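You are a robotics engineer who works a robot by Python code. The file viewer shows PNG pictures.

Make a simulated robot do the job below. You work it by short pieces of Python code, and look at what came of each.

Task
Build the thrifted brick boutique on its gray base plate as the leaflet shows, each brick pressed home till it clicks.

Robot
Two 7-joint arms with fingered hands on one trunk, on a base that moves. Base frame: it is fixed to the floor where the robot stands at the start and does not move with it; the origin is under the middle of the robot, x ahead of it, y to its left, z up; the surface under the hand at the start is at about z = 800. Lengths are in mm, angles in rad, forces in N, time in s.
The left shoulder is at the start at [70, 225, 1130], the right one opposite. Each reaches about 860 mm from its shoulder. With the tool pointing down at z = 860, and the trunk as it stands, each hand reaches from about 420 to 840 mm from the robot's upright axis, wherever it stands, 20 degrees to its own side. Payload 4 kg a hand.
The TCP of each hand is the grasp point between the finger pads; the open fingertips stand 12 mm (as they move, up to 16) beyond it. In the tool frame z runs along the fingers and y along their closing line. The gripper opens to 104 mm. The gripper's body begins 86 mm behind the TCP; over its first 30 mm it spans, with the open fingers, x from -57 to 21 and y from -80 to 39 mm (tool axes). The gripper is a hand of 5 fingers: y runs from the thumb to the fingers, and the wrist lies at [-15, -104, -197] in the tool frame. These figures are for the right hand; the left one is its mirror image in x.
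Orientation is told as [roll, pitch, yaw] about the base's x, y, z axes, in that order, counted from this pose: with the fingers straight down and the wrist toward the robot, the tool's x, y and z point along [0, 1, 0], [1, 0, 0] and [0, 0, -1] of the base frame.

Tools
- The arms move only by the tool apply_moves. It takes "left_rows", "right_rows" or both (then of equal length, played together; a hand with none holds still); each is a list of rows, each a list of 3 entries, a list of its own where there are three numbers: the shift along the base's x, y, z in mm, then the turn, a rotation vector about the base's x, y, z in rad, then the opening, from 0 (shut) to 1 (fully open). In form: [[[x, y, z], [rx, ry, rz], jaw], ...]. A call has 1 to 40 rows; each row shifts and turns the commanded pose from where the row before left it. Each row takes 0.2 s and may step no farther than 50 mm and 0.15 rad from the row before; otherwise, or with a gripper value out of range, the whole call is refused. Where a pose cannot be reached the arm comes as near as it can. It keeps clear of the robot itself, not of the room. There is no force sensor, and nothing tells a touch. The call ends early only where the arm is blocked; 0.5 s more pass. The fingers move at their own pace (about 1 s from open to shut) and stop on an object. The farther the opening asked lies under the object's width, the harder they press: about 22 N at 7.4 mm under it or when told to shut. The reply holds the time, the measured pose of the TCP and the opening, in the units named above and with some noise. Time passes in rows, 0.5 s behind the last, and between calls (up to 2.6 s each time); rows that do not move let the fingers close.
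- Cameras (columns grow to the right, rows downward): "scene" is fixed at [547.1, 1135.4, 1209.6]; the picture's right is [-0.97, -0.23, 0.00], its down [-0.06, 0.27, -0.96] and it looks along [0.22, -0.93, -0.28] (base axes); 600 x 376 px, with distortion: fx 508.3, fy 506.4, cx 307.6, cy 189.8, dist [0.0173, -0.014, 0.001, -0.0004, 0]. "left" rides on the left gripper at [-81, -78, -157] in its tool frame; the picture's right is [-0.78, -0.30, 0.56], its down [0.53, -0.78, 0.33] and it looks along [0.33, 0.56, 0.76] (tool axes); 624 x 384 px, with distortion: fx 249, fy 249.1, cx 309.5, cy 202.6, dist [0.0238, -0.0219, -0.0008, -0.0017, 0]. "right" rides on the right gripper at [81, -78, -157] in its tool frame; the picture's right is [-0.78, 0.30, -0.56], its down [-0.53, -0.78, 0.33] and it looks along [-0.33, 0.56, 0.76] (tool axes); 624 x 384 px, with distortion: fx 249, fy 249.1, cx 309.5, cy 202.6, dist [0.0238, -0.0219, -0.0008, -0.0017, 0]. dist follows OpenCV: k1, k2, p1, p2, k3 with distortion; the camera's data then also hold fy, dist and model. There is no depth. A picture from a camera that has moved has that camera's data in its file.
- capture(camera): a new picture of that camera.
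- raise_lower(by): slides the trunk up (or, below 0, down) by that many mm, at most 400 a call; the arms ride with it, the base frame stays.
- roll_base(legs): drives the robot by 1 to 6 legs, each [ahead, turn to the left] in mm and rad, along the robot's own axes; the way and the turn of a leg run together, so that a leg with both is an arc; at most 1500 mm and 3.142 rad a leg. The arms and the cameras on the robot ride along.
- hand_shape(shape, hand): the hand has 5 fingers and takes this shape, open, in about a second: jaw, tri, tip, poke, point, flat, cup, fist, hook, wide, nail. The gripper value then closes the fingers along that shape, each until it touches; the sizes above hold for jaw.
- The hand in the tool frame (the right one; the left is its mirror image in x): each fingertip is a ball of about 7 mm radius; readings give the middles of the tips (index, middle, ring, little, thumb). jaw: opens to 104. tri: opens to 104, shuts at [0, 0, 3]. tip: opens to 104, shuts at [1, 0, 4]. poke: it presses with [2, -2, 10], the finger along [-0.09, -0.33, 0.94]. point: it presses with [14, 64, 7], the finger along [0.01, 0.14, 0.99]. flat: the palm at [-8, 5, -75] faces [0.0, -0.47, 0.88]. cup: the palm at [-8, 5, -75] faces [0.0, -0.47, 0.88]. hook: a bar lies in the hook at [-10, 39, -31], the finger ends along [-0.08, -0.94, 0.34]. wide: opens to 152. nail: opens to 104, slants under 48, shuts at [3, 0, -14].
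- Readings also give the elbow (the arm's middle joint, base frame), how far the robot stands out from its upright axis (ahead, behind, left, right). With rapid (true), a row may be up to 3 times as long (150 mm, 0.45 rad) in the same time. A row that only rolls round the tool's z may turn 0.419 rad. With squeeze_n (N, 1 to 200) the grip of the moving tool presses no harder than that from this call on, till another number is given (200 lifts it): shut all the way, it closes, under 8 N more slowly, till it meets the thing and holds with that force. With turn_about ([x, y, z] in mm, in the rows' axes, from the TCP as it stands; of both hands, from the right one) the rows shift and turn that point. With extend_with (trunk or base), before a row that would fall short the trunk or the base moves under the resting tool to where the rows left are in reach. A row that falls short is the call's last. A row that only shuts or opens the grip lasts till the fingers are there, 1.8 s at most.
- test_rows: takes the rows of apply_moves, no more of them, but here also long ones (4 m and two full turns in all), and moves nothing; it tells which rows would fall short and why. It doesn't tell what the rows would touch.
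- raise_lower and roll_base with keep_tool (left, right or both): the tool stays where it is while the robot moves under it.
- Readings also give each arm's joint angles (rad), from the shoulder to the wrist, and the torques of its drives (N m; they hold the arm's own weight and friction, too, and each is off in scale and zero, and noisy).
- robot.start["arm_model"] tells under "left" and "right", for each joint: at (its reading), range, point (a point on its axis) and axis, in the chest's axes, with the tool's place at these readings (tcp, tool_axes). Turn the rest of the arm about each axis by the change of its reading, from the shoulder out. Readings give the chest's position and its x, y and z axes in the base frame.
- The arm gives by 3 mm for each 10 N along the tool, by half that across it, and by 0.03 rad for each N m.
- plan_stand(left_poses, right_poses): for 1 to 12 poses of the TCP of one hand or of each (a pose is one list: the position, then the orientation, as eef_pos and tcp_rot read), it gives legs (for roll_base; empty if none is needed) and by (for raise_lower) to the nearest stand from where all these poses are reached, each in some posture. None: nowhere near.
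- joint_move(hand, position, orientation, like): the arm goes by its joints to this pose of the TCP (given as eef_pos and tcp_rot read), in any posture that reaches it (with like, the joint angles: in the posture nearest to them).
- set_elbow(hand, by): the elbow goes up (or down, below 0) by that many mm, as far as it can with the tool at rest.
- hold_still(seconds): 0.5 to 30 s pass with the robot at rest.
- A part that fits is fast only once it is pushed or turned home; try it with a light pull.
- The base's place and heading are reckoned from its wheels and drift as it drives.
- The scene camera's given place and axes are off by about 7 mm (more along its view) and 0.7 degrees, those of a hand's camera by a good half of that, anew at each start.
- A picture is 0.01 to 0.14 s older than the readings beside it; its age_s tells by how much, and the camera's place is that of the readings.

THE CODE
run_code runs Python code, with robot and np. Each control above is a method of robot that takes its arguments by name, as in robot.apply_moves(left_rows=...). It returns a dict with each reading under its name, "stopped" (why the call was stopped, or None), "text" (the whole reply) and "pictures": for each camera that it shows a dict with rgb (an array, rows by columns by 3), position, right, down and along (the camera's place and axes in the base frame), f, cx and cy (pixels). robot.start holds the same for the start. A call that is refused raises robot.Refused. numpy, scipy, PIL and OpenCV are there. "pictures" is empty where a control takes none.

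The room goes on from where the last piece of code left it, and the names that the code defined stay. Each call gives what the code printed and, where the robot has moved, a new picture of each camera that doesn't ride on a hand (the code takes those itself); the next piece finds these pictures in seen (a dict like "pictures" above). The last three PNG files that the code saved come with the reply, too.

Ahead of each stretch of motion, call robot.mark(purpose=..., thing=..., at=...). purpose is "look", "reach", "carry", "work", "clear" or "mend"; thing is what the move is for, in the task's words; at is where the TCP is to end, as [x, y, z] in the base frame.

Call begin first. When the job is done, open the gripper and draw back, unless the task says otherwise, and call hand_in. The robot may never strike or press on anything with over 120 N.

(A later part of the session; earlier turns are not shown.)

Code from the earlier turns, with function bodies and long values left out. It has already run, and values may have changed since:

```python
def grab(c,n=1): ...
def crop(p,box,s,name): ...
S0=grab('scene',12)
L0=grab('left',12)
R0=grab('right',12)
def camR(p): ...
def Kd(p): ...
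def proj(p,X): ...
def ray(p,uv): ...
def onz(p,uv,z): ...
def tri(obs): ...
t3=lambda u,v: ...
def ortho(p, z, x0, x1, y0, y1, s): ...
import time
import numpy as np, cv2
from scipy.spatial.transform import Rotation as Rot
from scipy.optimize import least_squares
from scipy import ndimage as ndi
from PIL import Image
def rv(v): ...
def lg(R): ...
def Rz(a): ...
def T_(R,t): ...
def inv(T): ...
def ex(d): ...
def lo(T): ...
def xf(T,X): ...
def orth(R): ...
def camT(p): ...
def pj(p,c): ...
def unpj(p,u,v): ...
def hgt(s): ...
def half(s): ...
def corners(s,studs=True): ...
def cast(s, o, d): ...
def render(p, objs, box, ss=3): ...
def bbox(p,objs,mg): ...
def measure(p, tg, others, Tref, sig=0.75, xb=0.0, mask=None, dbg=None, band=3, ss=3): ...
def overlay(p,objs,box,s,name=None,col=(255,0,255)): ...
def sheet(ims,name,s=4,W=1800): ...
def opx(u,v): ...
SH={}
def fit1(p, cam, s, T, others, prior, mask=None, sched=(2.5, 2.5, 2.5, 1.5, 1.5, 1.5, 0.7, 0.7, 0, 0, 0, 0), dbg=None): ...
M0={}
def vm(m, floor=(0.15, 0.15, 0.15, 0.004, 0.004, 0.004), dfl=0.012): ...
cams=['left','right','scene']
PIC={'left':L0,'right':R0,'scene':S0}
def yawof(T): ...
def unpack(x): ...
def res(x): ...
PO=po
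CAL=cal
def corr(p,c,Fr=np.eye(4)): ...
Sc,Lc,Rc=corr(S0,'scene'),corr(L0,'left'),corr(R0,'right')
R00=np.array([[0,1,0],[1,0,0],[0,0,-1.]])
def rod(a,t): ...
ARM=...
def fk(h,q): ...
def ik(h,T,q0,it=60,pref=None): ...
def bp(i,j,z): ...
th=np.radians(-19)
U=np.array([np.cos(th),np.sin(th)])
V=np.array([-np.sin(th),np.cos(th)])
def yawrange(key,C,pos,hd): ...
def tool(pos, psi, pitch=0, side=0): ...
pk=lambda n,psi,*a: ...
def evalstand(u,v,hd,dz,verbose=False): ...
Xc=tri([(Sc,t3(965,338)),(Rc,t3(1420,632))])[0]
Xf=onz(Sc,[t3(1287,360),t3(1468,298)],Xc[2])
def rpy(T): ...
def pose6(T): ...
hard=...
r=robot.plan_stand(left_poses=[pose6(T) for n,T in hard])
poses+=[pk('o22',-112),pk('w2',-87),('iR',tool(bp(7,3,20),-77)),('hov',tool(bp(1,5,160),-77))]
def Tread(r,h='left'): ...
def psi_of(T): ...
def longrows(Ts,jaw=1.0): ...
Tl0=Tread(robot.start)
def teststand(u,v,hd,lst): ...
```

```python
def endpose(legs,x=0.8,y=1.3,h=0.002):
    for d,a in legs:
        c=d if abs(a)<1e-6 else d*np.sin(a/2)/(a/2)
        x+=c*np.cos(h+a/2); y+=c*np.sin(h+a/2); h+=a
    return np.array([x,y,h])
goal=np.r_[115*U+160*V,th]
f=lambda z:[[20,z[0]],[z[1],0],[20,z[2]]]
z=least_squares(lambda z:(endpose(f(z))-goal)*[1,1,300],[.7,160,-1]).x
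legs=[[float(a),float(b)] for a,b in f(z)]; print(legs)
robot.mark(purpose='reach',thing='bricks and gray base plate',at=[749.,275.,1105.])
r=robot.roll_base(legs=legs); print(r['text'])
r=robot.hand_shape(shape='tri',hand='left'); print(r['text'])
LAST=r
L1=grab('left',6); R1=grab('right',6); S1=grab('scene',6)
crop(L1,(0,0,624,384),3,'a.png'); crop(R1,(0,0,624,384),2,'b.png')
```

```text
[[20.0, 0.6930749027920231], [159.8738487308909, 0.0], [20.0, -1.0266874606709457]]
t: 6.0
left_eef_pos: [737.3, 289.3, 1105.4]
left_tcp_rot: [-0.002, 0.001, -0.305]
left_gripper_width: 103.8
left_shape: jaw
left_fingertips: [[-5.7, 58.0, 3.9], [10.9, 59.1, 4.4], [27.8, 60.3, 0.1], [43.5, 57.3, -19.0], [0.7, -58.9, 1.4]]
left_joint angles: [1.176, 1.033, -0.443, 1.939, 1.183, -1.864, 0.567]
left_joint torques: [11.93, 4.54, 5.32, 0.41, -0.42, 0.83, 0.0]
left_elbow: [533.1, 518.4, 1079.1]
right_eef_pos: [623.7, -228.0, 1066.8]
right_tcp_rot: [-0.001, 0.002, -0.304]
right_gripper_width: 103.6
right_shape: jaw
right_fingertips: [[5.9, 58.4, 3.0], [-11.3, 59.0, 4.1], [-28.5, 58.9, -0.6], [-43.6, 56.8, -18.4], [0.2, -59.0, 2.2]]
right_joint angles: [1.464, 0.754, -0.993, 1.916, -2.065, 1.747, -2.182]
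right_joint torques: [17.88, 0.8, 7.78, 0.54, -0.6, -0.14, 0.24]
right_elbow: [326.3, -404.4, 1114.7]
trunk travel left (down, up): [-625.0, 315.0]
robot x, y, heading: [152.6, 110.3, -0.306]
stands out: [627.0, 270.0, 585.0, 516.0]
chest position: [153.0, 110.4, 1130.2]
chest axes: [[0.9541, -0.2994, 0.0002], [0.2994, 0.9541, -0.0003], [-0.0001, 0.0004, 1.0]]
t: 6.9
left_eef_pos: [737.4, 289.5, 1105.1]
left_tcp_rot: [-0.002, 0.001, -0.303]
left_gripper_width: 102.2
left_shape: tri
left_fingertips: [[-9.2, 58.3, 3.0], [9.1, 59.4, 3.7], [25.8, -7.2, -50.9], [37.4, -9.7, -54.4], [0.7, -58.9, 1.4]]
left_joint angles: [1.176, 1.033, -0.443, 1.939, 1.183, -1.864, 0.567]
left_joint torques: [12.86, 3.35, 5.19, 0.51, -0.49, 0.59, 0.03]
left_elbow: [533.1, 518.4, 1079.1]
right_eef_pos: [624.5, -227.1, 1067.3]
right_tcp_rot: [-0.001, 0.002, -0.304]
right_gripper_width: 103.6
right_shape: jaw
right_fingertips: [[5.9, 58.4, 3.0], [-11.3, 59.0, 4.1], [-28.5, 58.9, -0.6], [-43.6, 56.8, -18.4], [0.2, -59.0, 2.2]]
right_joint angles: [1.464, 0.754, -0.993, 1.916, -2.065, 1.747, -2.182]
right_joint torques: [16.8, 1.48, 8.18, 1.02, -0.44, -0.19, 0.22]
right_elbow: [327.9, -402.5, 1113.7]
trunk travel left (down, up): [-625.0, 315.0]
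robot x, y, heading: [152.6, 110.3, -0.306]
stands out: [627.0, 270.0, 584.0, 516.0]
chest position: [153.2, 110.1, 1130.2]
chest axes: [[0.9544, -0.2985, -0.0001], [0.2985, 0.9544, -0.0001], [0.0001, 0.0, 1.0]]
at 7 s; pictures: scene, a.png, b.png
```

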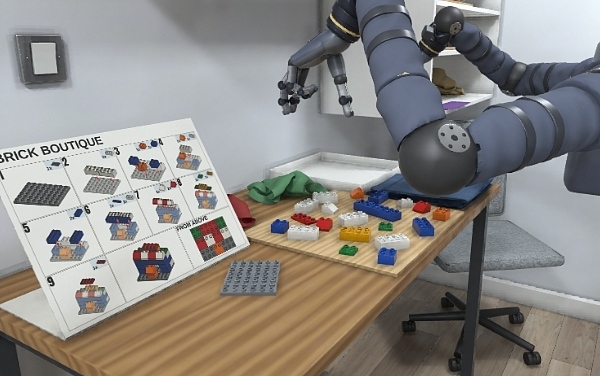

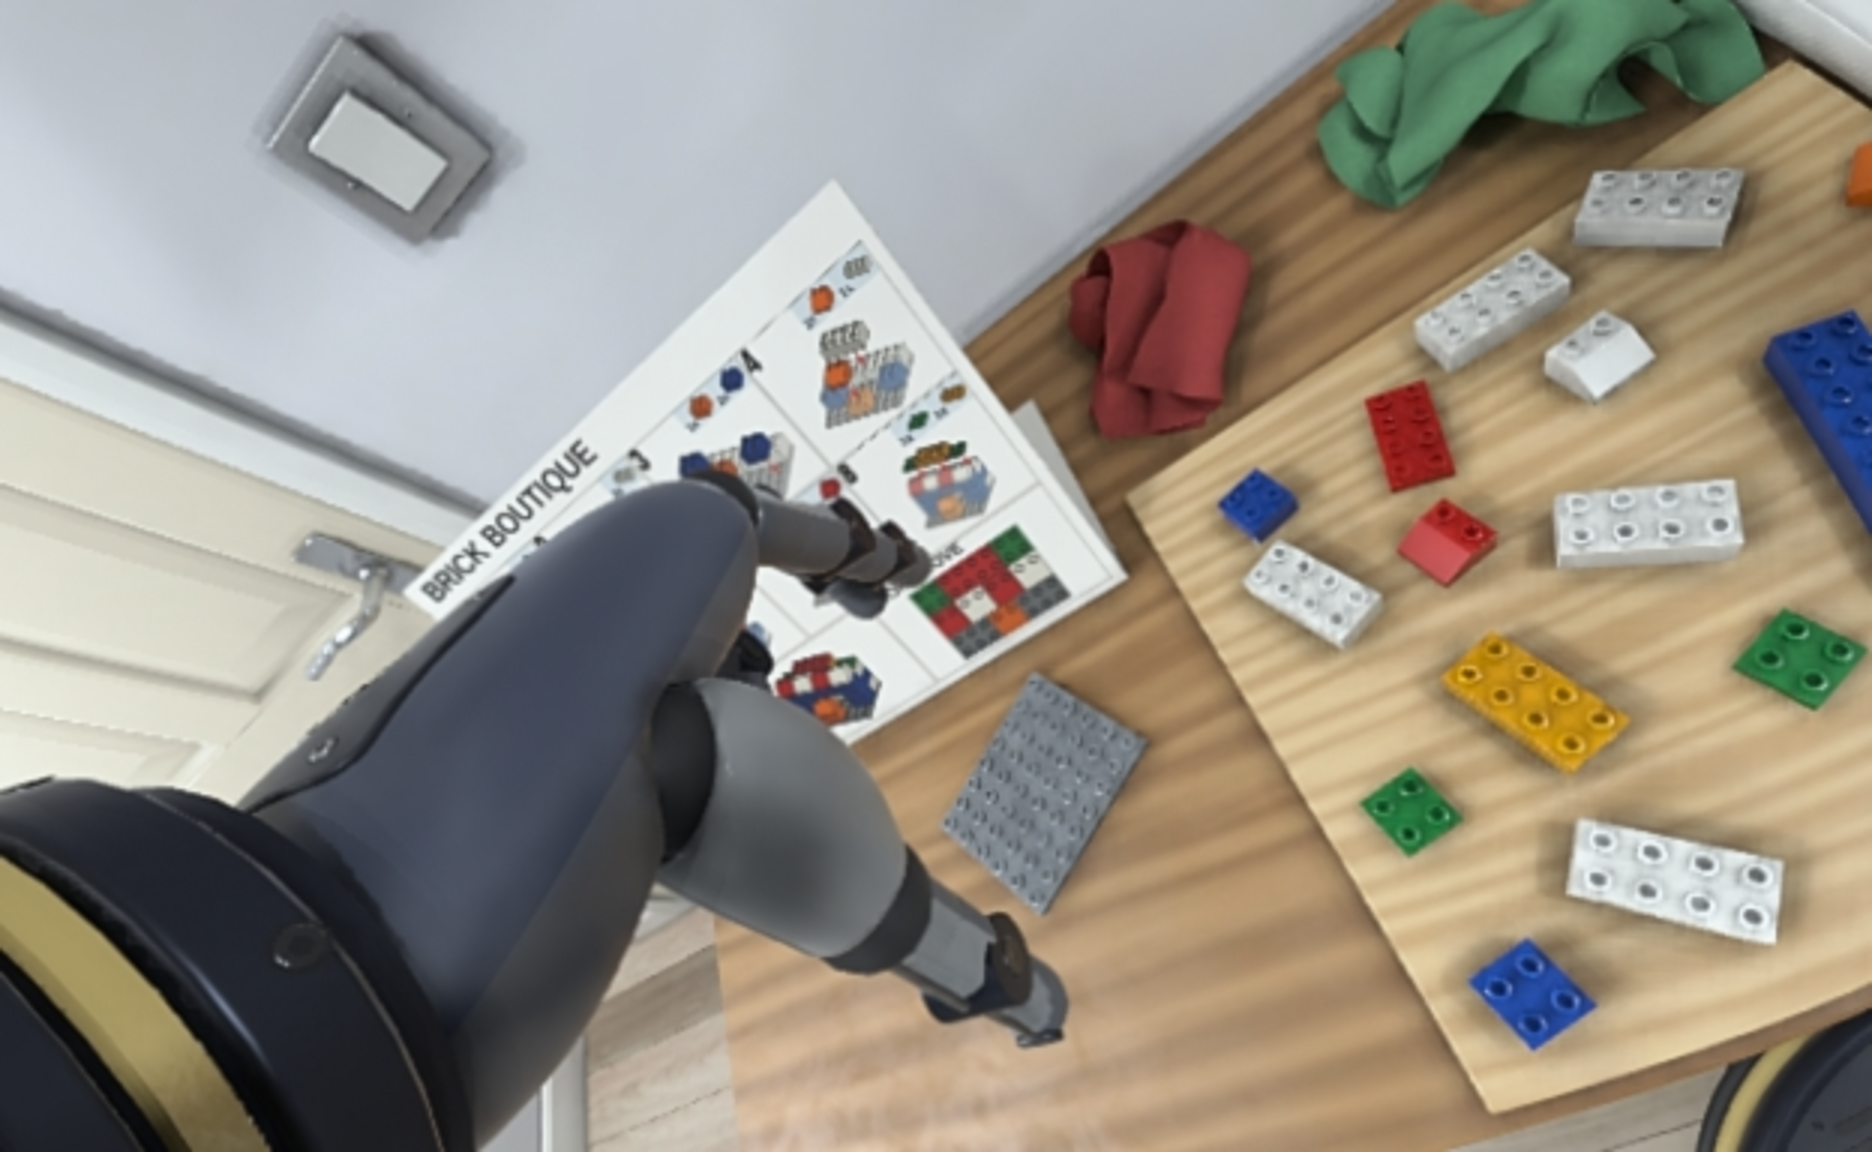

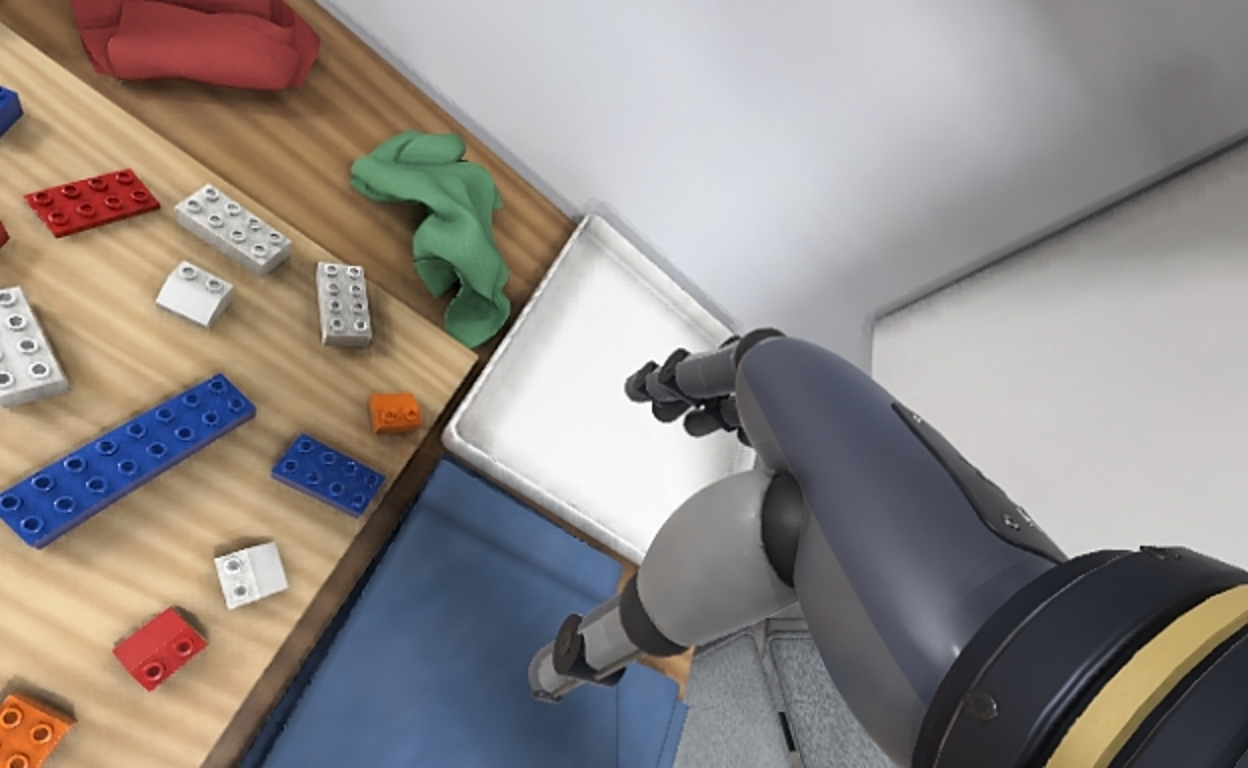

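```python
lib2=r'''
def rv(v): return cv2.Rodrigues(np.array(v,float).reshape(3,1))[0]
def lg(R):
    w=np.array([R[2,1]-R[1,2],R[0,2]-R[2,0],R[1,0]-R[0,1]])/2; s=np.linalg.norm(w); c=(np.trace(R)-1)/2
    if s<1e-9 and c>0: return w
    if s<1e-3 and c<0: return Rot.from_matrix(R).as_rotvec()
    return w/s*np.arctan2(s,c)
PSF={'left':dict(sy=.75,sc=1.1,a=0.),'right':dict(sy=.6,sc=1.0,a=0.),'scene':dict(sy=.6,sc=1.0,a=0.)}
YC=np.array([[.299,.587,.114],[-.169,-.331,.5],[.5,-.419,-.081]],np.float32)
def gb(F,s):
    if F.ndim==3 and F.shape[2]>400: return np.concatenate([gb(np.ascontiguousarray(F[...,i:i+400]),s).reshape(F.shape[0],F.shape[1],-1) for i in range(0,F.shape[2],400)],2)
    return cv2.GaussianBlur(F,(0,0),s)
def measure(p,tg,others,Tref,cam,xb=0.0,mask=None,dbg=None,band=3,ss=3):
    box=bbox(p,tg,band+4+int(2*xb))
    if box is None: return None
    objs=tg+others; Z,ID,CL,AZ,R=render(p,objs,box,ss); x0,y0,x1,y1=box; w,h=x1-x0,y1-y0; ps=PSF[cam]
    def ds(a): return cv2.resize(a.astype(np.float32),(w,h),interpolation=cv2.INTER_AREA)
    I=(p['f32'][y0:y1,x0:x1]@YC.T).astype(np.float32)
    tm=(ID>=0)&(ID<len(tg)); cov=ds(tm)
    bd=band+int(xb); sel=cv2.dilate((cov>.3).astype(np.uint8),cv2.getStructuringElement(cv2.MORPH_ELLIPSE,(2*bd+1,2*bd+1)))>0
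    sel[:1]=0;sel[-1:]=0;sel[:,:1]=0;sel[:,-1:]=0
    if xb>0: I=gb(I,xb)
    if mask is not None:
        mm=mask[y0:y1,x0:x1]
        if xb>1: mm=ndi.binary_dilation(mm,iterations=int(xb))
        sel&=~mm
    if (sel&(cov>.5)).sum()<25: return None
    U,V=np.meshgrid(np.arange(w*ss,dtype=np.float32)/ss,np.arange(h*ss,dtype=np.float32)/ss); F=[]; reg=[]; ca,sa=np.cos(AZ).astype(np.float32),np.sin(AZ).astype(np.float32)
    for k in np.unique(ID):
        if k<0: continue
        mk=ID==k; f=ds(mk)
        if f[sel].sum()<0.2: continue
        F.append(f); reg.append(1e-3)
        for c in np.unique(CL[mk]):
            m=mk&(CL==c); f=ds(m)
            if f[sel].sum()<0.3: continue
            F.append(f); reg.append(0.03)
            if c<7 and f[sel].sum()>25:
                du=(U-U[m].mean()); dv=(V-V[m].mean()); ev,E=np.linalg.eigh(np.cov(du[m],dv[m]))
                for e in range(2):
                    if ev[e]>3: F.append(ds(m*(du*E[0,e]+dv*E[1,e])/np.sqrt(ev[e]))); reg.append(3.)
            if c in(8,9) and f[sel].sum()>8:
                F.append(ds(m*ca)); F.append(ds(m*sa)); reg+=[.3,.3]
    bg=ds(ID<0); F.append(bg); reg.append(1e-3); sp=max(9.,np.sqrt(w*h)/8)
    u,v=np.meshgrid(np.arange(w),np.arange(h))
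    for gx in np.arange(0,w+sp,sp):
        for gy in np.arange(0,h+sp,sp):
            f=bg*np.maximum(0,1-abs(u-gx)/sp)*np.maximum(0,1-abs(v-gy)/sp)
            if f[sel].sum()>1: F.append(f.astype(np.float32)); reg.append(1.0)
    F=np.stack(F,-1); FY=gb(F,np.hypot(ps['sy'],xb))
    if ps['a']: FY=(1+ps['a'])*FY-ps['a']*gb(F,np.sqrt(ps['sy']**2+1.2**2+xb**2))
    FC=gb(F,np.hypot(ps['sc'],xb)); AY=FY[sel].astype(float); AC=FC[sel].astype(float); y=I[sel].astype(float); wt=np.ones(len(y)); reg=np.diag(reg)
    cw=np.array([1,1.3,1.3])
    for it in range(3):
        PY=np.linalg.solve((AY*wt[:,None]).T@AY+reg,(AY*wt[:,None]).T); PC=np.linalg.solve((AC*wt[:,None]).T@AC+reg,(AC*wt[:,None]).T)
        CY=PY@y[:,:1]; CC=PC@y[:,1:]; r=(y-np.c_[AY@CY,AC@CC])*cw
        e=np.sqrt((r**2).sum(1)); sc=max(5.,np.median(e)*2.5); wt=1/(1+(e/sc)**2)
    Im=np.concatenate([FY@CY.astype(np.float32),FC@CC.astype(np.float32)],2)
    gx=cv2.Sobel(Im,cv2.CV_32F,1,0,ksize=1)/2; gy=cv2.Sobel(Im,cv2.CV_32F,0,1,ksize=1)/2
    Zt=np.where(tm,Z,1e5).astype(np.float32); Zo=np.where(ID>=len(tg),Z,1e5).astype(np.float32)
    Zt=Zt.reshape(h,ss,w,ss).min((1,3)); Zo=Zo.reshape(h,ss,w,ss).min((1,3))
    idx=ndi.distance_transform_edt(Zt>9e4,return_distances=False,return_indices=True); Zt=Zt[idx[0],idx[1]]
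    own=(ndi.minimum_filter(Zo,5)>Zt-3)[sel]
    X=(R[ss//2::ss,ss//2::ss]*Zt[...,None])[sel]; Xl=xf(inv(Tref),X); u0=pj(p,X); J=[]
    for i in range(6):
        d=np.zeros(6); d[i]=1e-3 if i<3 else 1e-5
        fl=(pj(p,xf(Tref@ex(d),Xl))-u0)/d[i]
        j=-(gx[sel]*fl[:,:1]+gy[sel]*fl[:,1:])*own[:,None]
        J.append((j-np.c_[AY@(PY@j[:,:1]),AC@(PC@j[:,1:])])*cw)
    J=np.stack(J,-1); s2=(wt*e*e).sum()/wt.sum()
    H=np.einsum('n,nca,ncb->ab',wt,J,J)/s2/4; g=np.einsum('n,nca,nc->a',wt,J,r)/s2/4
    if dbg is not None:
        s3=sel[...,None]; B=np.linalg.inv(YC).T; dbg.append(np.clip(np.hstack([I@B,np.where(s3,Im@B,0),np.where(s3,128+2*((I-Im)@B),0)]),0,255).astype(np.uint8))
    return H,g,np.sqrt(s2),int(sel.sum()),float(np.log1p((e/8)**2).mean())
def fitg(p,cam,parts,T,others,prior,mask=None,sched=(1.5,1.5,.7,.7,0,0,0),dbg=None,T0=None):
    # parts: list of (shape,T_group_part); T: cam_group
    T0=T.copy() if T0 is None else T0; Pm=np.diag(1/np.array(prior,float)**2) if np.ndim(prior)==1 else prior
    for i,xb in enumerate(sched):
        m=measure(p,[(s,T@t) for s,t in parts],others,T,cam,xb,mask,dbg if i==len(sched)-1 else None)
        if m is None: return None
        Tl=T; d0=lo(inv(T0)@T); d=np.linalg.solve(m[0]+Pm,m[1]-Pm@d0); T=T@ex(d)
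    return dict(T=T,Tl=Tl,H=m[0],g=m[1],rms=m[2],n=m[3],cost=m[4])
def solve(X,FA,iters=8,free=None):
    # X: dict of arrays; FA: list of (fn, keys, robust)
    keys=[k for k in dict.fromkeys(k for f in FA for k in f[1]) if free is None or free(k)]; off={}; n=0
    for k in keys: off[k]=n; n+=len(X[k])
    for it in range(iters):
        H=np.eye(n)*1e-9; g=np.zeros(n); cs=[]
        for fn,ks,rb in FA:
            a=[X[k] for k in ks]; r=fn(*a); J=[]; ix=[]
            for j,k in enumerate(ks):
                if k not in off: continue
                for i in range(len(a[j])):
                    b=list(a); b[j]=a[j].copy(); b[j][i]+=1e-5; J.append((fn(*b)-r)/1e-5); ix.append(off[k]+i)
            c=r@r; cs.append(c); w=1/(1+c/(2.*len(r))) if rb and it>0 else 1.
            if ix: J=np.array(J).T; H[np.ix_(ix,ix)]+=w*J.T@J; g[ix]-=w*J.T@r
        d=np.linalg.solve(H,g)
        for k in keys: X[k]=X[k]+d[off[k]:off[k]+len(X[k])]
        if it>1 and np.abs(d).max()<2e-3: break
    C=np.linalg.inv(H); return {k:np.sqrt(np.diag(C)[off[k]:off[k]+len(X[k])]) for k in keys},np.array(cs)
def pl(v,z=0.): return T_(Rz(v[2]),[v[0],v[1],z])
'''
open('vis2.py','w').write(lib2); exec(lib2)
I4=np.eye(4)
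# tune the blur model on the first pictures
from scipy.optimize import minimize
for cam,ns in [('left',['y','b24a','w3','g2','rs1']),('right',['y','b24a','w3','g2','rs1']),('scene',['y','b24a','b22a','base','rs1'])]:
    def c(z):
        PSF[cam]=dict(sy=abs(z[0])+.05,sc=abs(z[1])+.05,a=z[2]); return np.mean([measure(PIC[cam],[(SH[n],M0[cam,n]['T'])],[(SH[k],M0[cam,k]['T']) for k in PO if k!=n and (cam,k) in M0 and cam=='scene'],M0[cam,n]['T'],cam)[4] for n in ns])
    o=minimize(c,[.6,1.,.3],method='Nelder-Mead',options=dict(maxfev=35,initial_simplex=[[.6,1,.3],[.8,1,.3],[.6,.7,.3],[.6,1,.7]])); c(o.x); print(cam,PSF[cam],o.fun)
VIEWS={'L0':dict(p=L0,cam='left',fr=True),'R0':dict(p=R0,cam='right',fr=True),'S0':dict(p=S0,cam='scene',fr=True),'L1':dict(p=L1,cam='left',fr=False),'R1':dict(p=R1,cam='right',fr=False)}
for nm,p,box in [('left',L1,(300,0,624,384)),('right',R1,(0,0,260,384))]:
    Ti=inv(camT(p)@ex(CAL[nm])); overlay(p,[(SH[n],Ti@PO[n]) for n in PO],box,3,nm+'.png')
```

```text
Traceback (most recent call last):
  File "code15", line 111, in <module>
    o=minimize(c,[.6,1.,.3],method='Nelder-Mead',options=dict(maxfev=35,initial_simplex=[[.6,1,.3],[.8,1,.3],[.6,.7,.3],[.6,1,.7]])); c(o.x); print(cam,PSF[cam],o.fun)
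  File "code15", line 110, in c
    PSF[cam]=dict(sy=abs(z[0])+.05,sc=abs(z[1])+.05,a=z[2]); return np.mean([measure(PIC[cam],[(SH[n],M0[cam,n]['T'])],[(SH[k],M0[cam,k]['T']) for k in PO if k!=n and (cam,k) in M0 and cam=='scene'],M0[cam,n]['T'],cam)[4] for n in ns])
                                                                             ~~~~~~~^^^^^^^^^^^^^^^^^^^^^^^^^^^^^^^^^^^^^^^^^^^^^^^^^^^^^^^^^^^^^^^^^^^^^^^^^^^^^^^^^^^^^^^^^^^^^^^^^^^^^^^^^^^^^^^^^^^^^^^^^^^^^^^^^^^^^^
cv2.error: OpenCV(4.12.0) /io/opencv/modules/imgproc/src/filter.simd.hpp:3096: error: (-213:The function/feature is not implemented) Unsupported combination of buffer format (=22), and destination format (=21) in function 'getLinearColumnFilter'
at 7 s; pictures: none, as the robot has not moved
```

```python
lib2=lib2.replace("F=np.stack(F,-1); FY","F=np.stack(F,-1).astype(np.float32); FY").replace("    gx=cv2.Sobel(Im","    Im=Im.astype(np.float32); gx=cv2.Sobel(Im")
open('vis2.py','w').write(lib2); exec(lib2)
t0=time.time()
for cam,ns in [('left',['y','b24a','w3','g2','rs1']),('right',['y','b24a','w3','g2','rs1']),('scene',['y','b24a','b22a','base','rs1'])]:
    def c(z):
        PSF[cam]=dict(sy=float(abs(z[0])+.05),sc=float(abs(z[1])+.05),a=float(z[2])); return np.mean([measure(PIC[cam],[(SH[n],M0[cam,n]['T'])],[(SH[k],M0[cam,k]['T']) for k in PO if k!=n and (cam,k) in M0 and cam=='scene'],M0[cam,n]['T'],cam)[4] for n in ns])
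    o=minimize(c,[.6,1.,.3],method='Nelder-Mead',options=dict(maxfev=35,initial_simplex=[[.6,1,.3],[.8,1,.3],[.6,.7,.3],[.6,1,.7]])); c(o.x); print(cam,PSF[cam],o.fun)
VIEWS={'L0':dict(p=L0,cam='left',fr=True),'R0':dict(p=R0,cam='right',fr=True),'S0':dict(p=S0,cam='scene',fr=True),'L1':dict(p=L1,cam='left',fr=False),'R1':dict(p=R1,cam='right',fr=False)}
for nm,p,box in [('left',L1,(300,0,624,384)),('right',R1,(0,0,260,384))]:
    Ti=inv(camT(p)@ex(CAL[nm])); overlay(p,[(SH[n],Ti@PO[n]) for n in PO],box,3,nm+'.png')
print(time.time()-t0)
```

```text
left {'sy': 0.7298115572904567, 'sc': 1.3133870104441465, 'a': 0.31470378433593416} 0.490750694708864
right {'sy': 0.5658809712061166, 'sc': 1.173616767165828, 'a': 0.2737655114819899} 0.6753918714565982
scene {'sy': 0.48332232764967714, 'sc': 1.203163887407721, 'a': 0.43862627034501633} 0.7275500687574098
41.39826703071594
at 7 s; pictures: left.png, right.png
```

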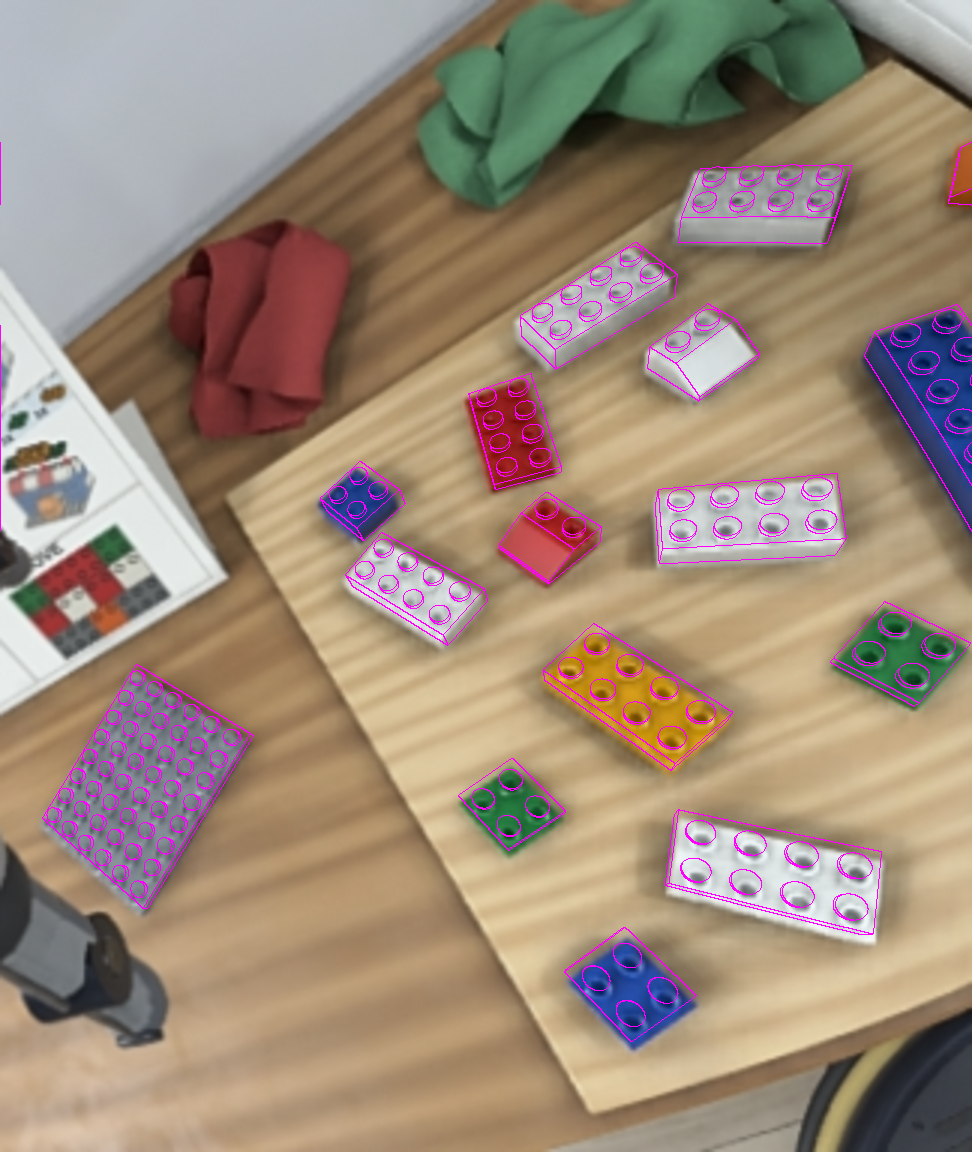

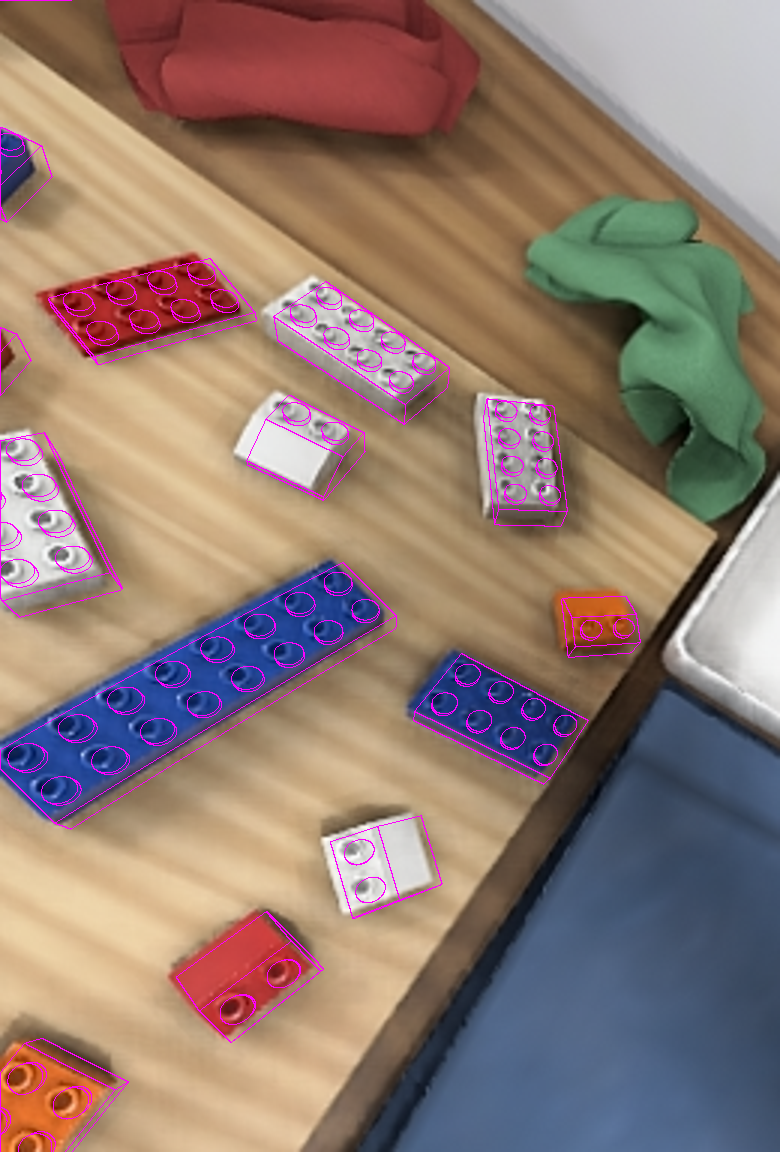

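```python
X={'cal_'+c:CAL[c].copy() for c in CAL}; X['fr']=np.zeros(3); X['s']=np.array([1.0]); X['zB']=np.array([807.4]); X['zT']=np.array([798.]); X['tilt']=np.zeros(2)
for n in PO: X['o_'+n]=np.array([PO[n][0,3],PO[n][1,3],yawof(PO[n])])
LOOSE=[n for n in PO if n!='base']
def camW(vn,cal=None,nz=None,fr=None):
    v=VIEWS[vn]; cal=X['cal_'+v['cam']] if cal is None else cal; nz=X.get('v_'+vn,np.zeros(6)) if nz is None else nz; fr=X['fr'] if fr is None else fr
    if 'T0' not in v: v['T0']=camT(v['p'])
    Tm=TCAM[v['cam']]; T=v['T0']@inv(Tm)@ex(nz)@Tm@ex(cal)
    return pl(fr)@T if v['fr'] else T
TCAM={'left':inv(Tread(robot.start))@camT(L0),'right':inv(Tread(robot.start,'right'))@camT(R0),'scene':np.eye(4)}
print(TCAM['left'],inv(Tread(LAST))@camT(L1))
def objW(n): return pl(X['o_'+n],X['zT' if n=='base' else 'zB'][0])
MEAS={}
def meas_view(vn,names,sched=(1.5,1.5,.7,.7,0,0,0),mask=None,dbg=None,extra=[],pr=(4,4,1,.004,.004,.05),shift=None):
    v=VIEWS[vn]; p=v['p']; Ci=inv(camW(vn)); loc={n:Ci@objW(n) for n in LOOSE+['base']}
    for n in names:
        uv=pj(p,loc[n][:3,3])[0]
        if loc[n][2,3]<30 or not(8<uv[0]<p['rgb'].shape[1]-8 and 8<uv[1]<370): continue
        if mask is not None and mask[int(uv[1]),int(uv[0])] and n!='base': continue
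        m=fitg(p,v['cam'],[(SH[n],I4)],loc[n],[(SH[k],loc[k]) for k in loc if k!=n]+extra,pr,mask,sched,dbg)
        if m: MEAS[vn,n]=m; loc[n]=m['T']
def factors():
    FA=[]
    for (vn,n),m in MEAS.items():
        v=vm(m,floor=(.15,.15,.15,.006,.006,.004),dfl=.008); cam=VIEWS[vn]['cam']
        def fn(cal,nz,fr,o,z,s,vn=vn,v=v):
            T=inv(camW(vn,cal,nz,fr))@pl(o,z[0]); T[:3,3]/=s[0]; return v['L']@(lo(v['Ti']@T)-v['d'])
        X.setdefault('v_'+vn,np.zeros(6))
        FA.append((fn,['cal_'+cam,'v_'+vn,'fr','o_'+n,'zT' if n.startswith('base') else 'zB','s'],True))
    for vn,v in VIEWS.items():
        X.setdefault('v_'+vn,np.zeros(6)); sg=np.array([.35,.35,.35,.0012,.0012,.0012]) if v['cam']!='scene' else np.full(6,1e-4)
        FA.append((lambda a,sg=sg:a/sg,['v_'+vn],False))
    for c in cams: FA.append((lambda a,sg=(np.array([2.5,2.5,3.5,.0045,.0045,.0045]) if c!='scene' else np.array([4,4,8,.007,.007,.007])):a/sg,['cal_'+c],False))
    FA.append((lambda a:a/[8,8,.02],['fr'],False)); FA.append((lambda a:(a-1)/.02,['s'],False))
    return FA
def report(sd):
    for k in ['cal_left','cal_right','cal_scene']: print(k,X[k][:3],np.degrees(X[k][3:]),'sd',sd[k][:3],np.degrees(sd[k][3:]))
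    for k in ['fr','s','zB','zT']: print(k,np.round(X[k],4).tolist(),np.round(sd[k],4).tolist())
t0=time.time()
for vn in ['L0','R0','S0']: meas_view(vn,[n for n in PO if not(vn=='S0' and n in('w5','b24b','o22','rs2','os','w4'))],sched=(1,.5,0,0,0))
for vn in ['L1','R1']: meas_view(vn,list(PO),sched=(2.5,2.5,2.5,1.5,1.5,.7,.7,0,0,0),pr=(8,8,1,.004,.004,.05))
FA=factors(); sd,cs=solve(X,FA); report(sd); print(time.time()-t0,[(k,round(c)) for k,c in zip(MEAS,cs) if c>15],np.median(cs))
```

```text
[[  -0.78    0.53    0.33  -79.  ]
 [  -0.3    -0.78    0.56  -78.1 ]
 [   0.56    0.33    0.76 -156.9 ]
 [   0.      0.      0.      1.  ]] [[  -0.78    0.53    0.34  -81.41]
 [  -0.29   -0.78    0.56  -79.58]
 [   0.56    0.33    0.76 -157.06]
 [   0.      0.      0.      1.  ]]
cal_left [ 3.19 -0.74 -0.13] [-0.15  0.17  0.28] sd [1.88 1.8  2.05] [0.11 0.1  0.12]
cal_right [-1.35 -1.04 -2.05] [-0.3  -0.24 -0.44] sd [2.06 1.95 2.2 ] [0.11 0.1  0.12]
cal_scene [ -1.93  -2.1  -10.88] [-0.08 -0.1   0.38] sd [2.95 2.44 5.34] [0.05 0.14 0.06]
fr [-1.0468, -2.0382, 0.0083] [1.2015, 1.1614, 0.0011]
s [0.99] [0.0053]
zB [807.9388] [2.9038]
zT [798.4128] [2.93]
45.728495359420776 [(('L0', 'ws1'), 27), (('R0', 'rs1'), 22), (('S0', 'ws1'), 29), (('L1', 'w3'), 28), (('L1', 'ws1'), 19)] 2.4939133060518492
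at 7 s; pictures: none, as the robot has not moved
```

```python
CMD={'left':Tread(LAST),'right':Tread(LAST,'right')}; JAW={'left':1.0,'right':1.0}
LOG=[]
def smooth(s): s=np.clip(s,0,1); return s*s*(3-2*s)
def path(T0,T1,via=(),jaw0=1,jaw1=1,rw=(0,1),jw=(0,1),vmax=42,wmax=.13,n=None,dpsi=None,rad=30):
    # rounded polyline, eased timing; turn within the share rw of the way, opening within jw
    pts=[T0[:3,3]]+[np.array(v,float) for v in via]+[T1[:3,3]]; Q=[pts[0]]
    for a,b,c in zip(pts[:-2],pts[1:-1],pts[2:]):
        la,lc=np.linalg.norm(a-b),np.linalg.norm(c-b); p0=b+(a-b)*min(.5,rad/max(la,1e-6)); p2=b+(c-b)*min(.5,rad/max(lc,1e-6))
        Q+=[(1-t)**2*p0+2*t*(1-t)*b+t*t*p2 for t in np.linspace(0,1,12)]
    Q=np.array(Q+[pts[-1]]); L=np.r_[0,np.cumsum(np.linalg.norm(np.diff(Q,axis=0),axis=1)+1e-6)]
    if dpsi is None: dpsi=np.degrees(lg(T1[:3,:3]@T0[:3,:3].T)[2])
    loc=lg((Rz(np.radians(dpsi))@T0[:3,:3]).T@T1[:3,:3])
    def at(s):
        f=np.clip((s-rw[0])/(rw[1]-rw[0]),0,1); f=.6*f+.4*smooth(f)
        return T_(Rz(np.radians(dpsi)*f)@T0[:3,:3]@rv(loc*f),[np.interp(s*L[-1],L,Q[:,i]) for i in range(3)])
    for N in ([n] if n else range(1,41)):
        t=np.arange(N+1)/N; s=.45*t+.55*smooth(t); Ts=[at(x) for x in s]; rows=longrows(Ts)
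        if n or (max(np.linalg.norm(r[0]) for r in rows)<=vmax and max(np.linalg.norm(r[1]) for r in rows)<=wmax): break
    for r,x in zip(rows,s[1:]): r[2]=float(np.clip(jaw0+(jaw1-jaw0)*np.clip((x-jw[0])/(jw[1]-jw[0]),0,1),0,1))
    return rows
def run(rows=None,right=None,show=True,**kw):
    global LAST
    a={}
    if rows is not None: a['left_rows']=rows
    if right is not None: a['right_rows']=right
    r=robot.apply_moves(**a,**kw); LAST=r
    for h,rs in (('left',rows),('right',right)):
        for d,w,j in rs or []: CMD[h]=T_(rv(w)@CMD[h][:3,:3],CMD[h][:3,3]+d); JAW[h]=j
    T=Tread(r); e=np.r_[T[:3,3]-CMD['left'][:3,3],np.degrees(lg(T[:3,:3]@CMD['left'][:3,:3].T))]
    LOG.append(dict(r={k:v for k,v in r.items() if k!='pictures'},cmd=CMD['left'].copy(),jaw=JAW['left']))
    if show: print('t',r['t'],'stopped',r['stopped'],'tcp',T[:3,3],'psi %.1f'%psi_of(T),'err',e,'w',r['left_gripper_width'],'trunk',r['chest position'][2])
    if r['stopped']: print(r['text'])
    return r
def go(T1,via=(),jaw=None,**kw):
    j=JAW['left'] if jaw is None else jaw
    return run(path(CMD['left'],T1,via,JAW['left'],j,**kw))
def up(T,dz): return T_(I4[:3,:3],[0,0,dz])@T
def near(a,b,m): return a+m*np.round((b-a)/m)
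psi=near(np.degrees(X['o_w1'][2])+90,-60,180); Tg=tool(objW('w1')[:3,3]+[0,0,16.3],psi); print(psi,Tg[:3,3])
Th=up(Tg,45)
rows=path(CMD['left'],Th,[Th[:3,3]+[10,10,60]],1,.52,rw=(0,.85),jw=(0.1,.8))
Tr=CMD['right'].copy(); Tr[:3,3]=np.r_[np.array([152.6,110.3])+Rz(-.305)[:2,:2]@[430,-380],1060]
rr=path(CMD['right'],Tr,n=len(rows))
print(len(rows),robot.test_rows(left_rows=rows,right_rows=rr)['text'])
robot.mark(purpose='reach',thing='white 2x4 brick (step 2)',at=Th[:3,3].tolist())
r=run(rows,rr); print(r['text'])
L2=grab('left',6); crop(L2,(0,0,624,384),3,'a.png')
for i in range(3): print((inv(Tread(r))@camT(robot.capture(camera='left')['pictures']['left']))[:3,3])
```

```text
-58.92276519078071 [605.24 164.28 824.24]
10 every row is in reach
left fingertips at the last pose, as now bent (base frame): [[627.0, 109.0, 867.0], [642.0, 117.0, 866.0], [623.0, 183.0, 921.0], [631.0, 190.0, 926.0], [574.0, 214.0, 868.0]]
right fingertips at the last pose, as now bent (base frame): [[505.0, -394.0, 1057.0], [501.0, -411.0, 1056.0], [496.0, -427.0, 1060.0], [490.0, -441.0, 1079.0], [392.0, -365.0, 1058.0]]
t 9.5 stopped None tcp [603.7 163.  867.9] psi -58.8 err [-1.54 -1.28 -1.34 -0.13 -0.01  0.14] w 53.3 trunk 1126.7
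t: 9.5
left_eef_pos: [603.7, 163.0, 867.9]
left_tcp_rot: [-0.001, -0.002, -1.026]
left_gripper_width: 53.3
left_shape: tri
left_fingertips: [[-9.0, 33.6, 3.9], [9.3, 34.5, 4.0], [25.2, -7.0, -55.1], [35.7, -8.1, -62.7], [-0.4, -34.2, 2.6]]
left_joint angles: [0.543, 1.082, -0.648, 2.342, 1.051, -1.197, 0.295]
left_joint torques: [9.44, 7.76, 5.52, 3.07, -0.23, 0.71, 0.01]
left_elbow: [468.4, 548.0, 994.4]
right_eef_pos: [448.6, -384.2, 1056.8]
right_tcp_rot: [-0.001, 0.002, -0.304]
right_gripper_width: 103.6
right_shape: jaw
right_fingertips: [[5.9, 58.4, 3.0], [-11.3, 59.0, 4.1], [-28.5, 58.9, -0.6], [-43.6, 56.8, -18.4], [0.2, -59.0, 2.2]]
right_joint angles: [1.244, 1.583, -0.789, 2.173, -1.67, 1.408, -2.539]
right_joint torques: [8.24, 4.75, 8.02, 0.02, -0.26, -0.36, 0.19]
right_elbow: [69.2, -445.9, 1137.3]
left joints allow a turn about the tool's z of: [3.665, -1.047]
right joints allow a turn about the tool's z of: [0.873, -0.349]
trunk travel left (down, up): [-625.0, 315.0]
robot x, y, heading: [152.6, 110.3, -0.306]
stands out: [506.0, 270.0, 588.0, 622.0]
chest position: [152.6, 110.2, 1126.7]
chest axes: [[0.9544, -0.2986, -0.0002], [0.2986, 0.9544, 0.0], [0.0002, -0.0001, 1.0]]
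[ -81.38  -79.07 -157.88]
[ -81.38  -79.07 -157.88]
[ -81.38  -79.07 -157.88]
at 10 s; pictures: scene, a.png
```

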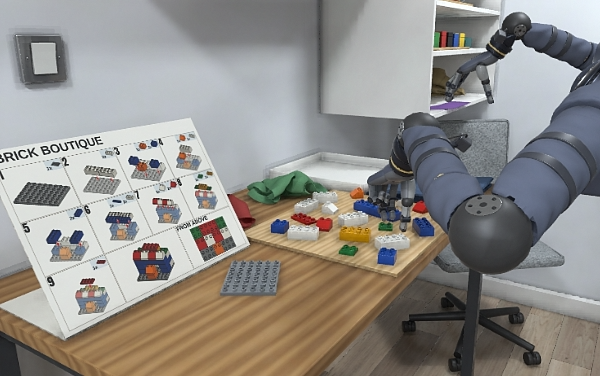

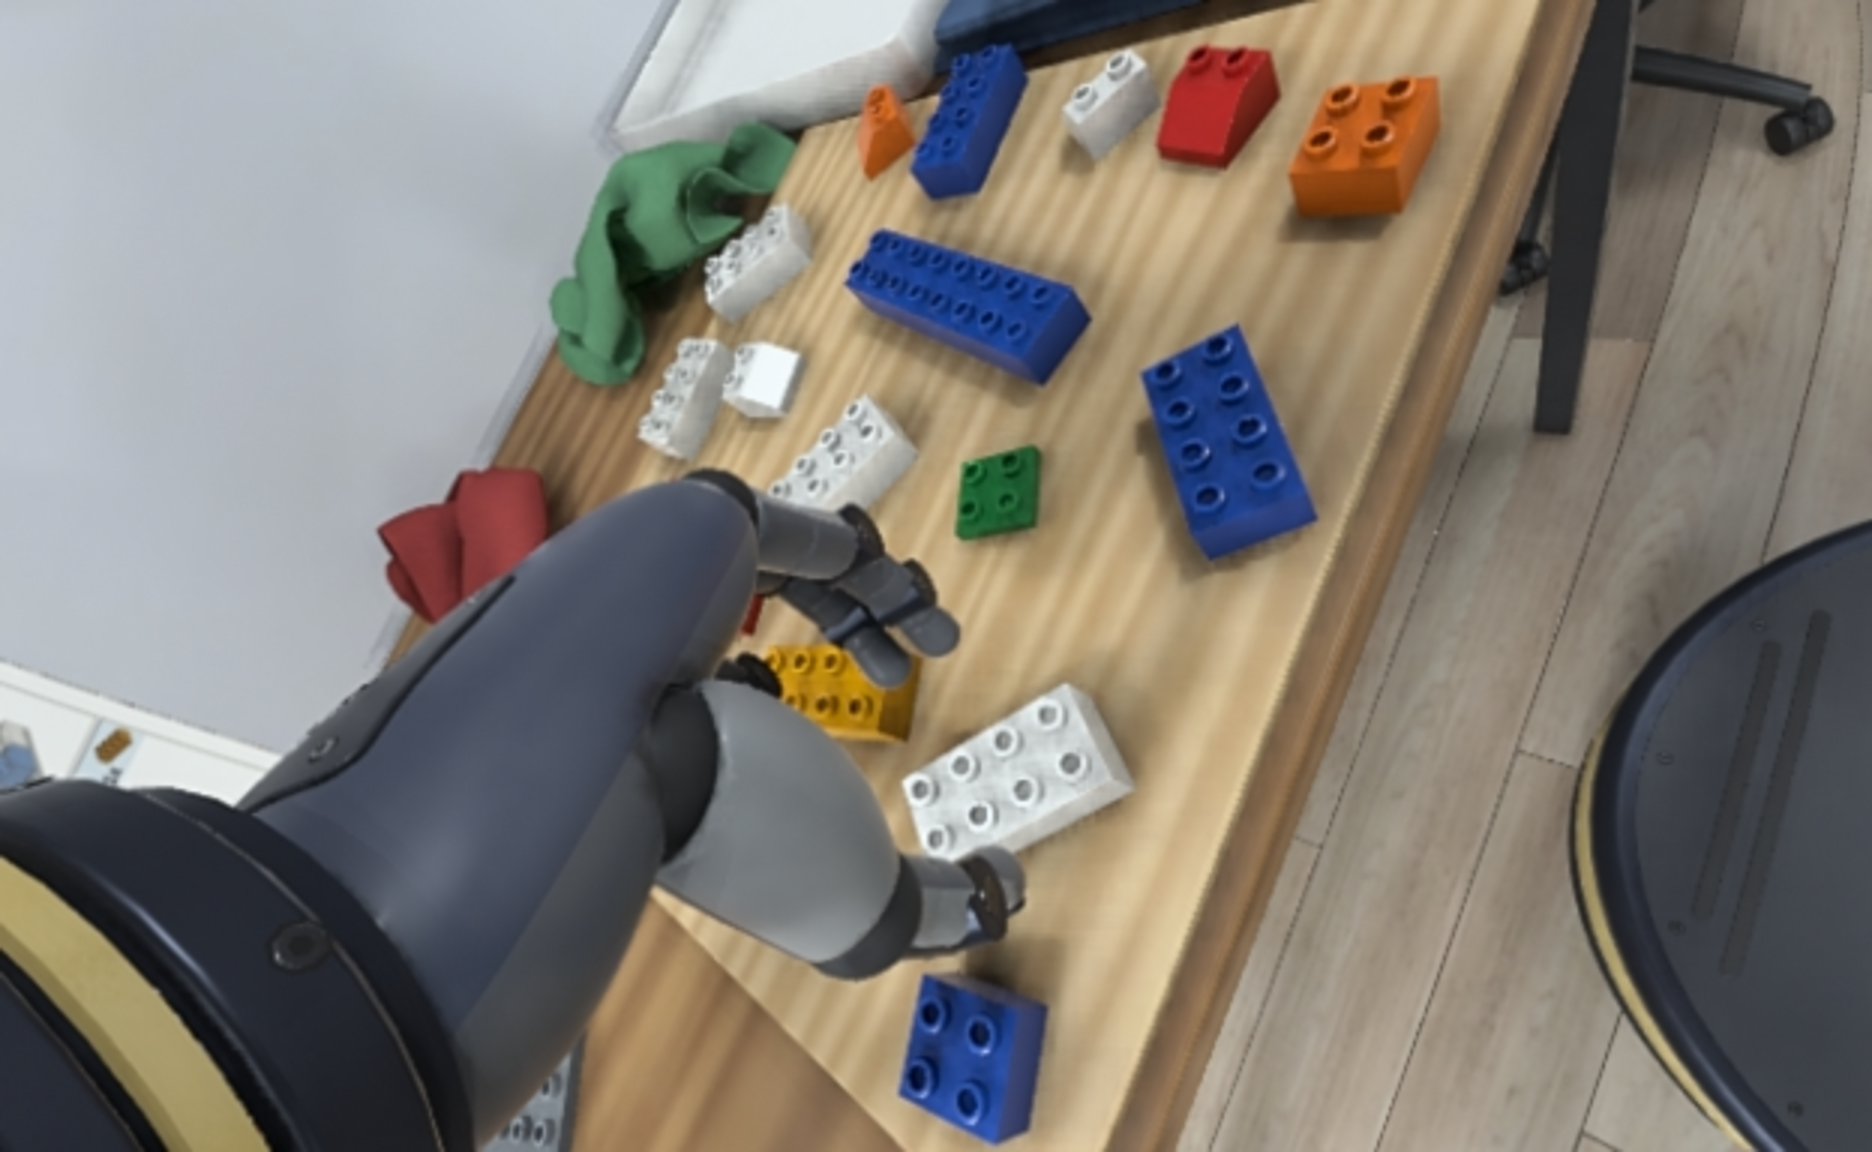

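```python
PALM=np.array([[0,780],[150,785],[240,800],[350,680],[510,570],[600,505],[680,465],[735,465],[765,490],[770,600],[745,645],[785,665],[790,700],[850,745],[895,820],[910,860],[915,950],[860,985],[810,970],[660,890],[600,1000],[500,1152],[0,1152]])/3
def tips_px(p,r):
    return pj(p,xf(inv(TCAM['left']@ex(X['cal_left'])),np.array(r['left_fingertips'])))
def handmask(p,r,grow=2):
    m=np.zeros((384*3,624*3),np.uint8); cv2.fillPoly(m,[np.round(PALM*3).astype(np.int32)],1); t=(tips_px(p,r)+.5)*3
    def cap(a,ra,b,rb):
        for f in np.linspace(0,1,25): cv2.circle(m,tuple(np.round(np.array(a)*(1-f)+np.array(b)*f).astype(int).tolist()),int(ra*(1-f)+rb*f),1,-1)
    cap((760,525),36,(858,540),36); d=t[0]+[-22,-36]; cap((858,540),36,d,34); cap(d,32,t[0],27)
    d=t[1]+[-28,-30]; cap((780,585),32,d,32); cap(d,30,t[1],26)
    d=t[4]+[-14,20]; cap((865,912),62,d,44); cap(d,42,t[4],30)
    if r['left_shape']!='tri':
        for k in(2,3): cap((760,640),32,t[k],27)
    return ndi.binary_dilation(cv2.resize(m*255,(624,384),interpolation=cv2.INTER_AREA)>100,iterations=grow)
R_={'L2':LAST}
TCAM['left'][:3,3]=[-81,-78,-157]
mk=handmask(L2,LAST); VIEWS['L2']=dict(p=L2,cam='left',fr=False,mask=mk)
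dbg=[]; meas_view('L2',LOOSE,sched=(2.5,2.5,1.5,1.5,.7,.7,0,0,0),mask=mk,dbg=dbg,pr=(5,5,3,.01,.01,.05))
FA=factors(); sd,cs=solve(X,FA); report(sd); print([(k,round(c)) for k,c in zip(MEAS,cs) if c>15],np.median(cs))
for vn in VIEWS: print(vn,X['v_'+vn][:3],X['v_'+vn][3:]*1000)
Ci=inv(camW('L2')); im=overlay(L2,[(SH[n],Ci@objW(n)) for n in LOOSE],(200,0,500,384),4)
mm=cv2.resize(mk[:,200:500].astype(np.uint8),None,fx=4,fy=4,interpolation=cv2.INTER_NEAREST); im[(mm!=np.roll(mm,1,0))|(mm!=np.roll(mm,1,1))]=(0,255,0)
for t in tips_px(L2,LAST): cv2.circle(im,(int((t[0]+.5-200)*4),int((t[1]+.5)*4)),3,(255,255,0),-1)
Image.fromarray(im).save('a.png'); sheet(dbg,'b.png',3)
```

```text
cal_left [ 1.72 -0.27  0.9 ] [-0.1   0.24  0.25] sd [1.25 1.02 1.63] [0.09 0.08 0.11]
cal_right [-1.66 -1.66 -1.93] [-0.32 -0.24 -0.41] sd [1.58 1.43 1.82] [0.11 0.09 0.11]
cal_scene [ -3.36  -1.27 -12.51] [-0.07 -0.08  0.38] sd [2.1  2.07 2.14] [0.05 0.13 0.06]
fr [-0.9665, -1.8604, 0.008] [0.7564, 1.0594, 0.001]
s [0.9906] [0.0023]
zB [807.3686] [2.1008]
zT [797.7381] [2.138]
[(('L0', 'ws1'), 26), (('R0', 'rs1'), 22), (('S0', 'ws1'), 29), (('L1', 'w3'), 30), (('L1', 'ws1'), 18), (('R1', 'ws1'), 15), (('L2', 'ws1'), 72)] 2.5607473786299586
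L0 [-0.14 -0.15 -0.43] [-0.59  0.44  0.47]
R0 [ 0.11  0.13 -0.22] [-0.15  0.57  0.18]
S0 [-0. -0. -0.] [-0. -0.  0.]
L1 [0.12 0.08 0.47] [1.37 0.77 0.34]
R1 [-0.06 -0.13  0.21] [ 0.81 -0.83 -0.39]
L2 [-0.01  0.08 -0.01] [-0.44 -1.16 -0.56]
at 10 s; pictures: a.png, b.png
```

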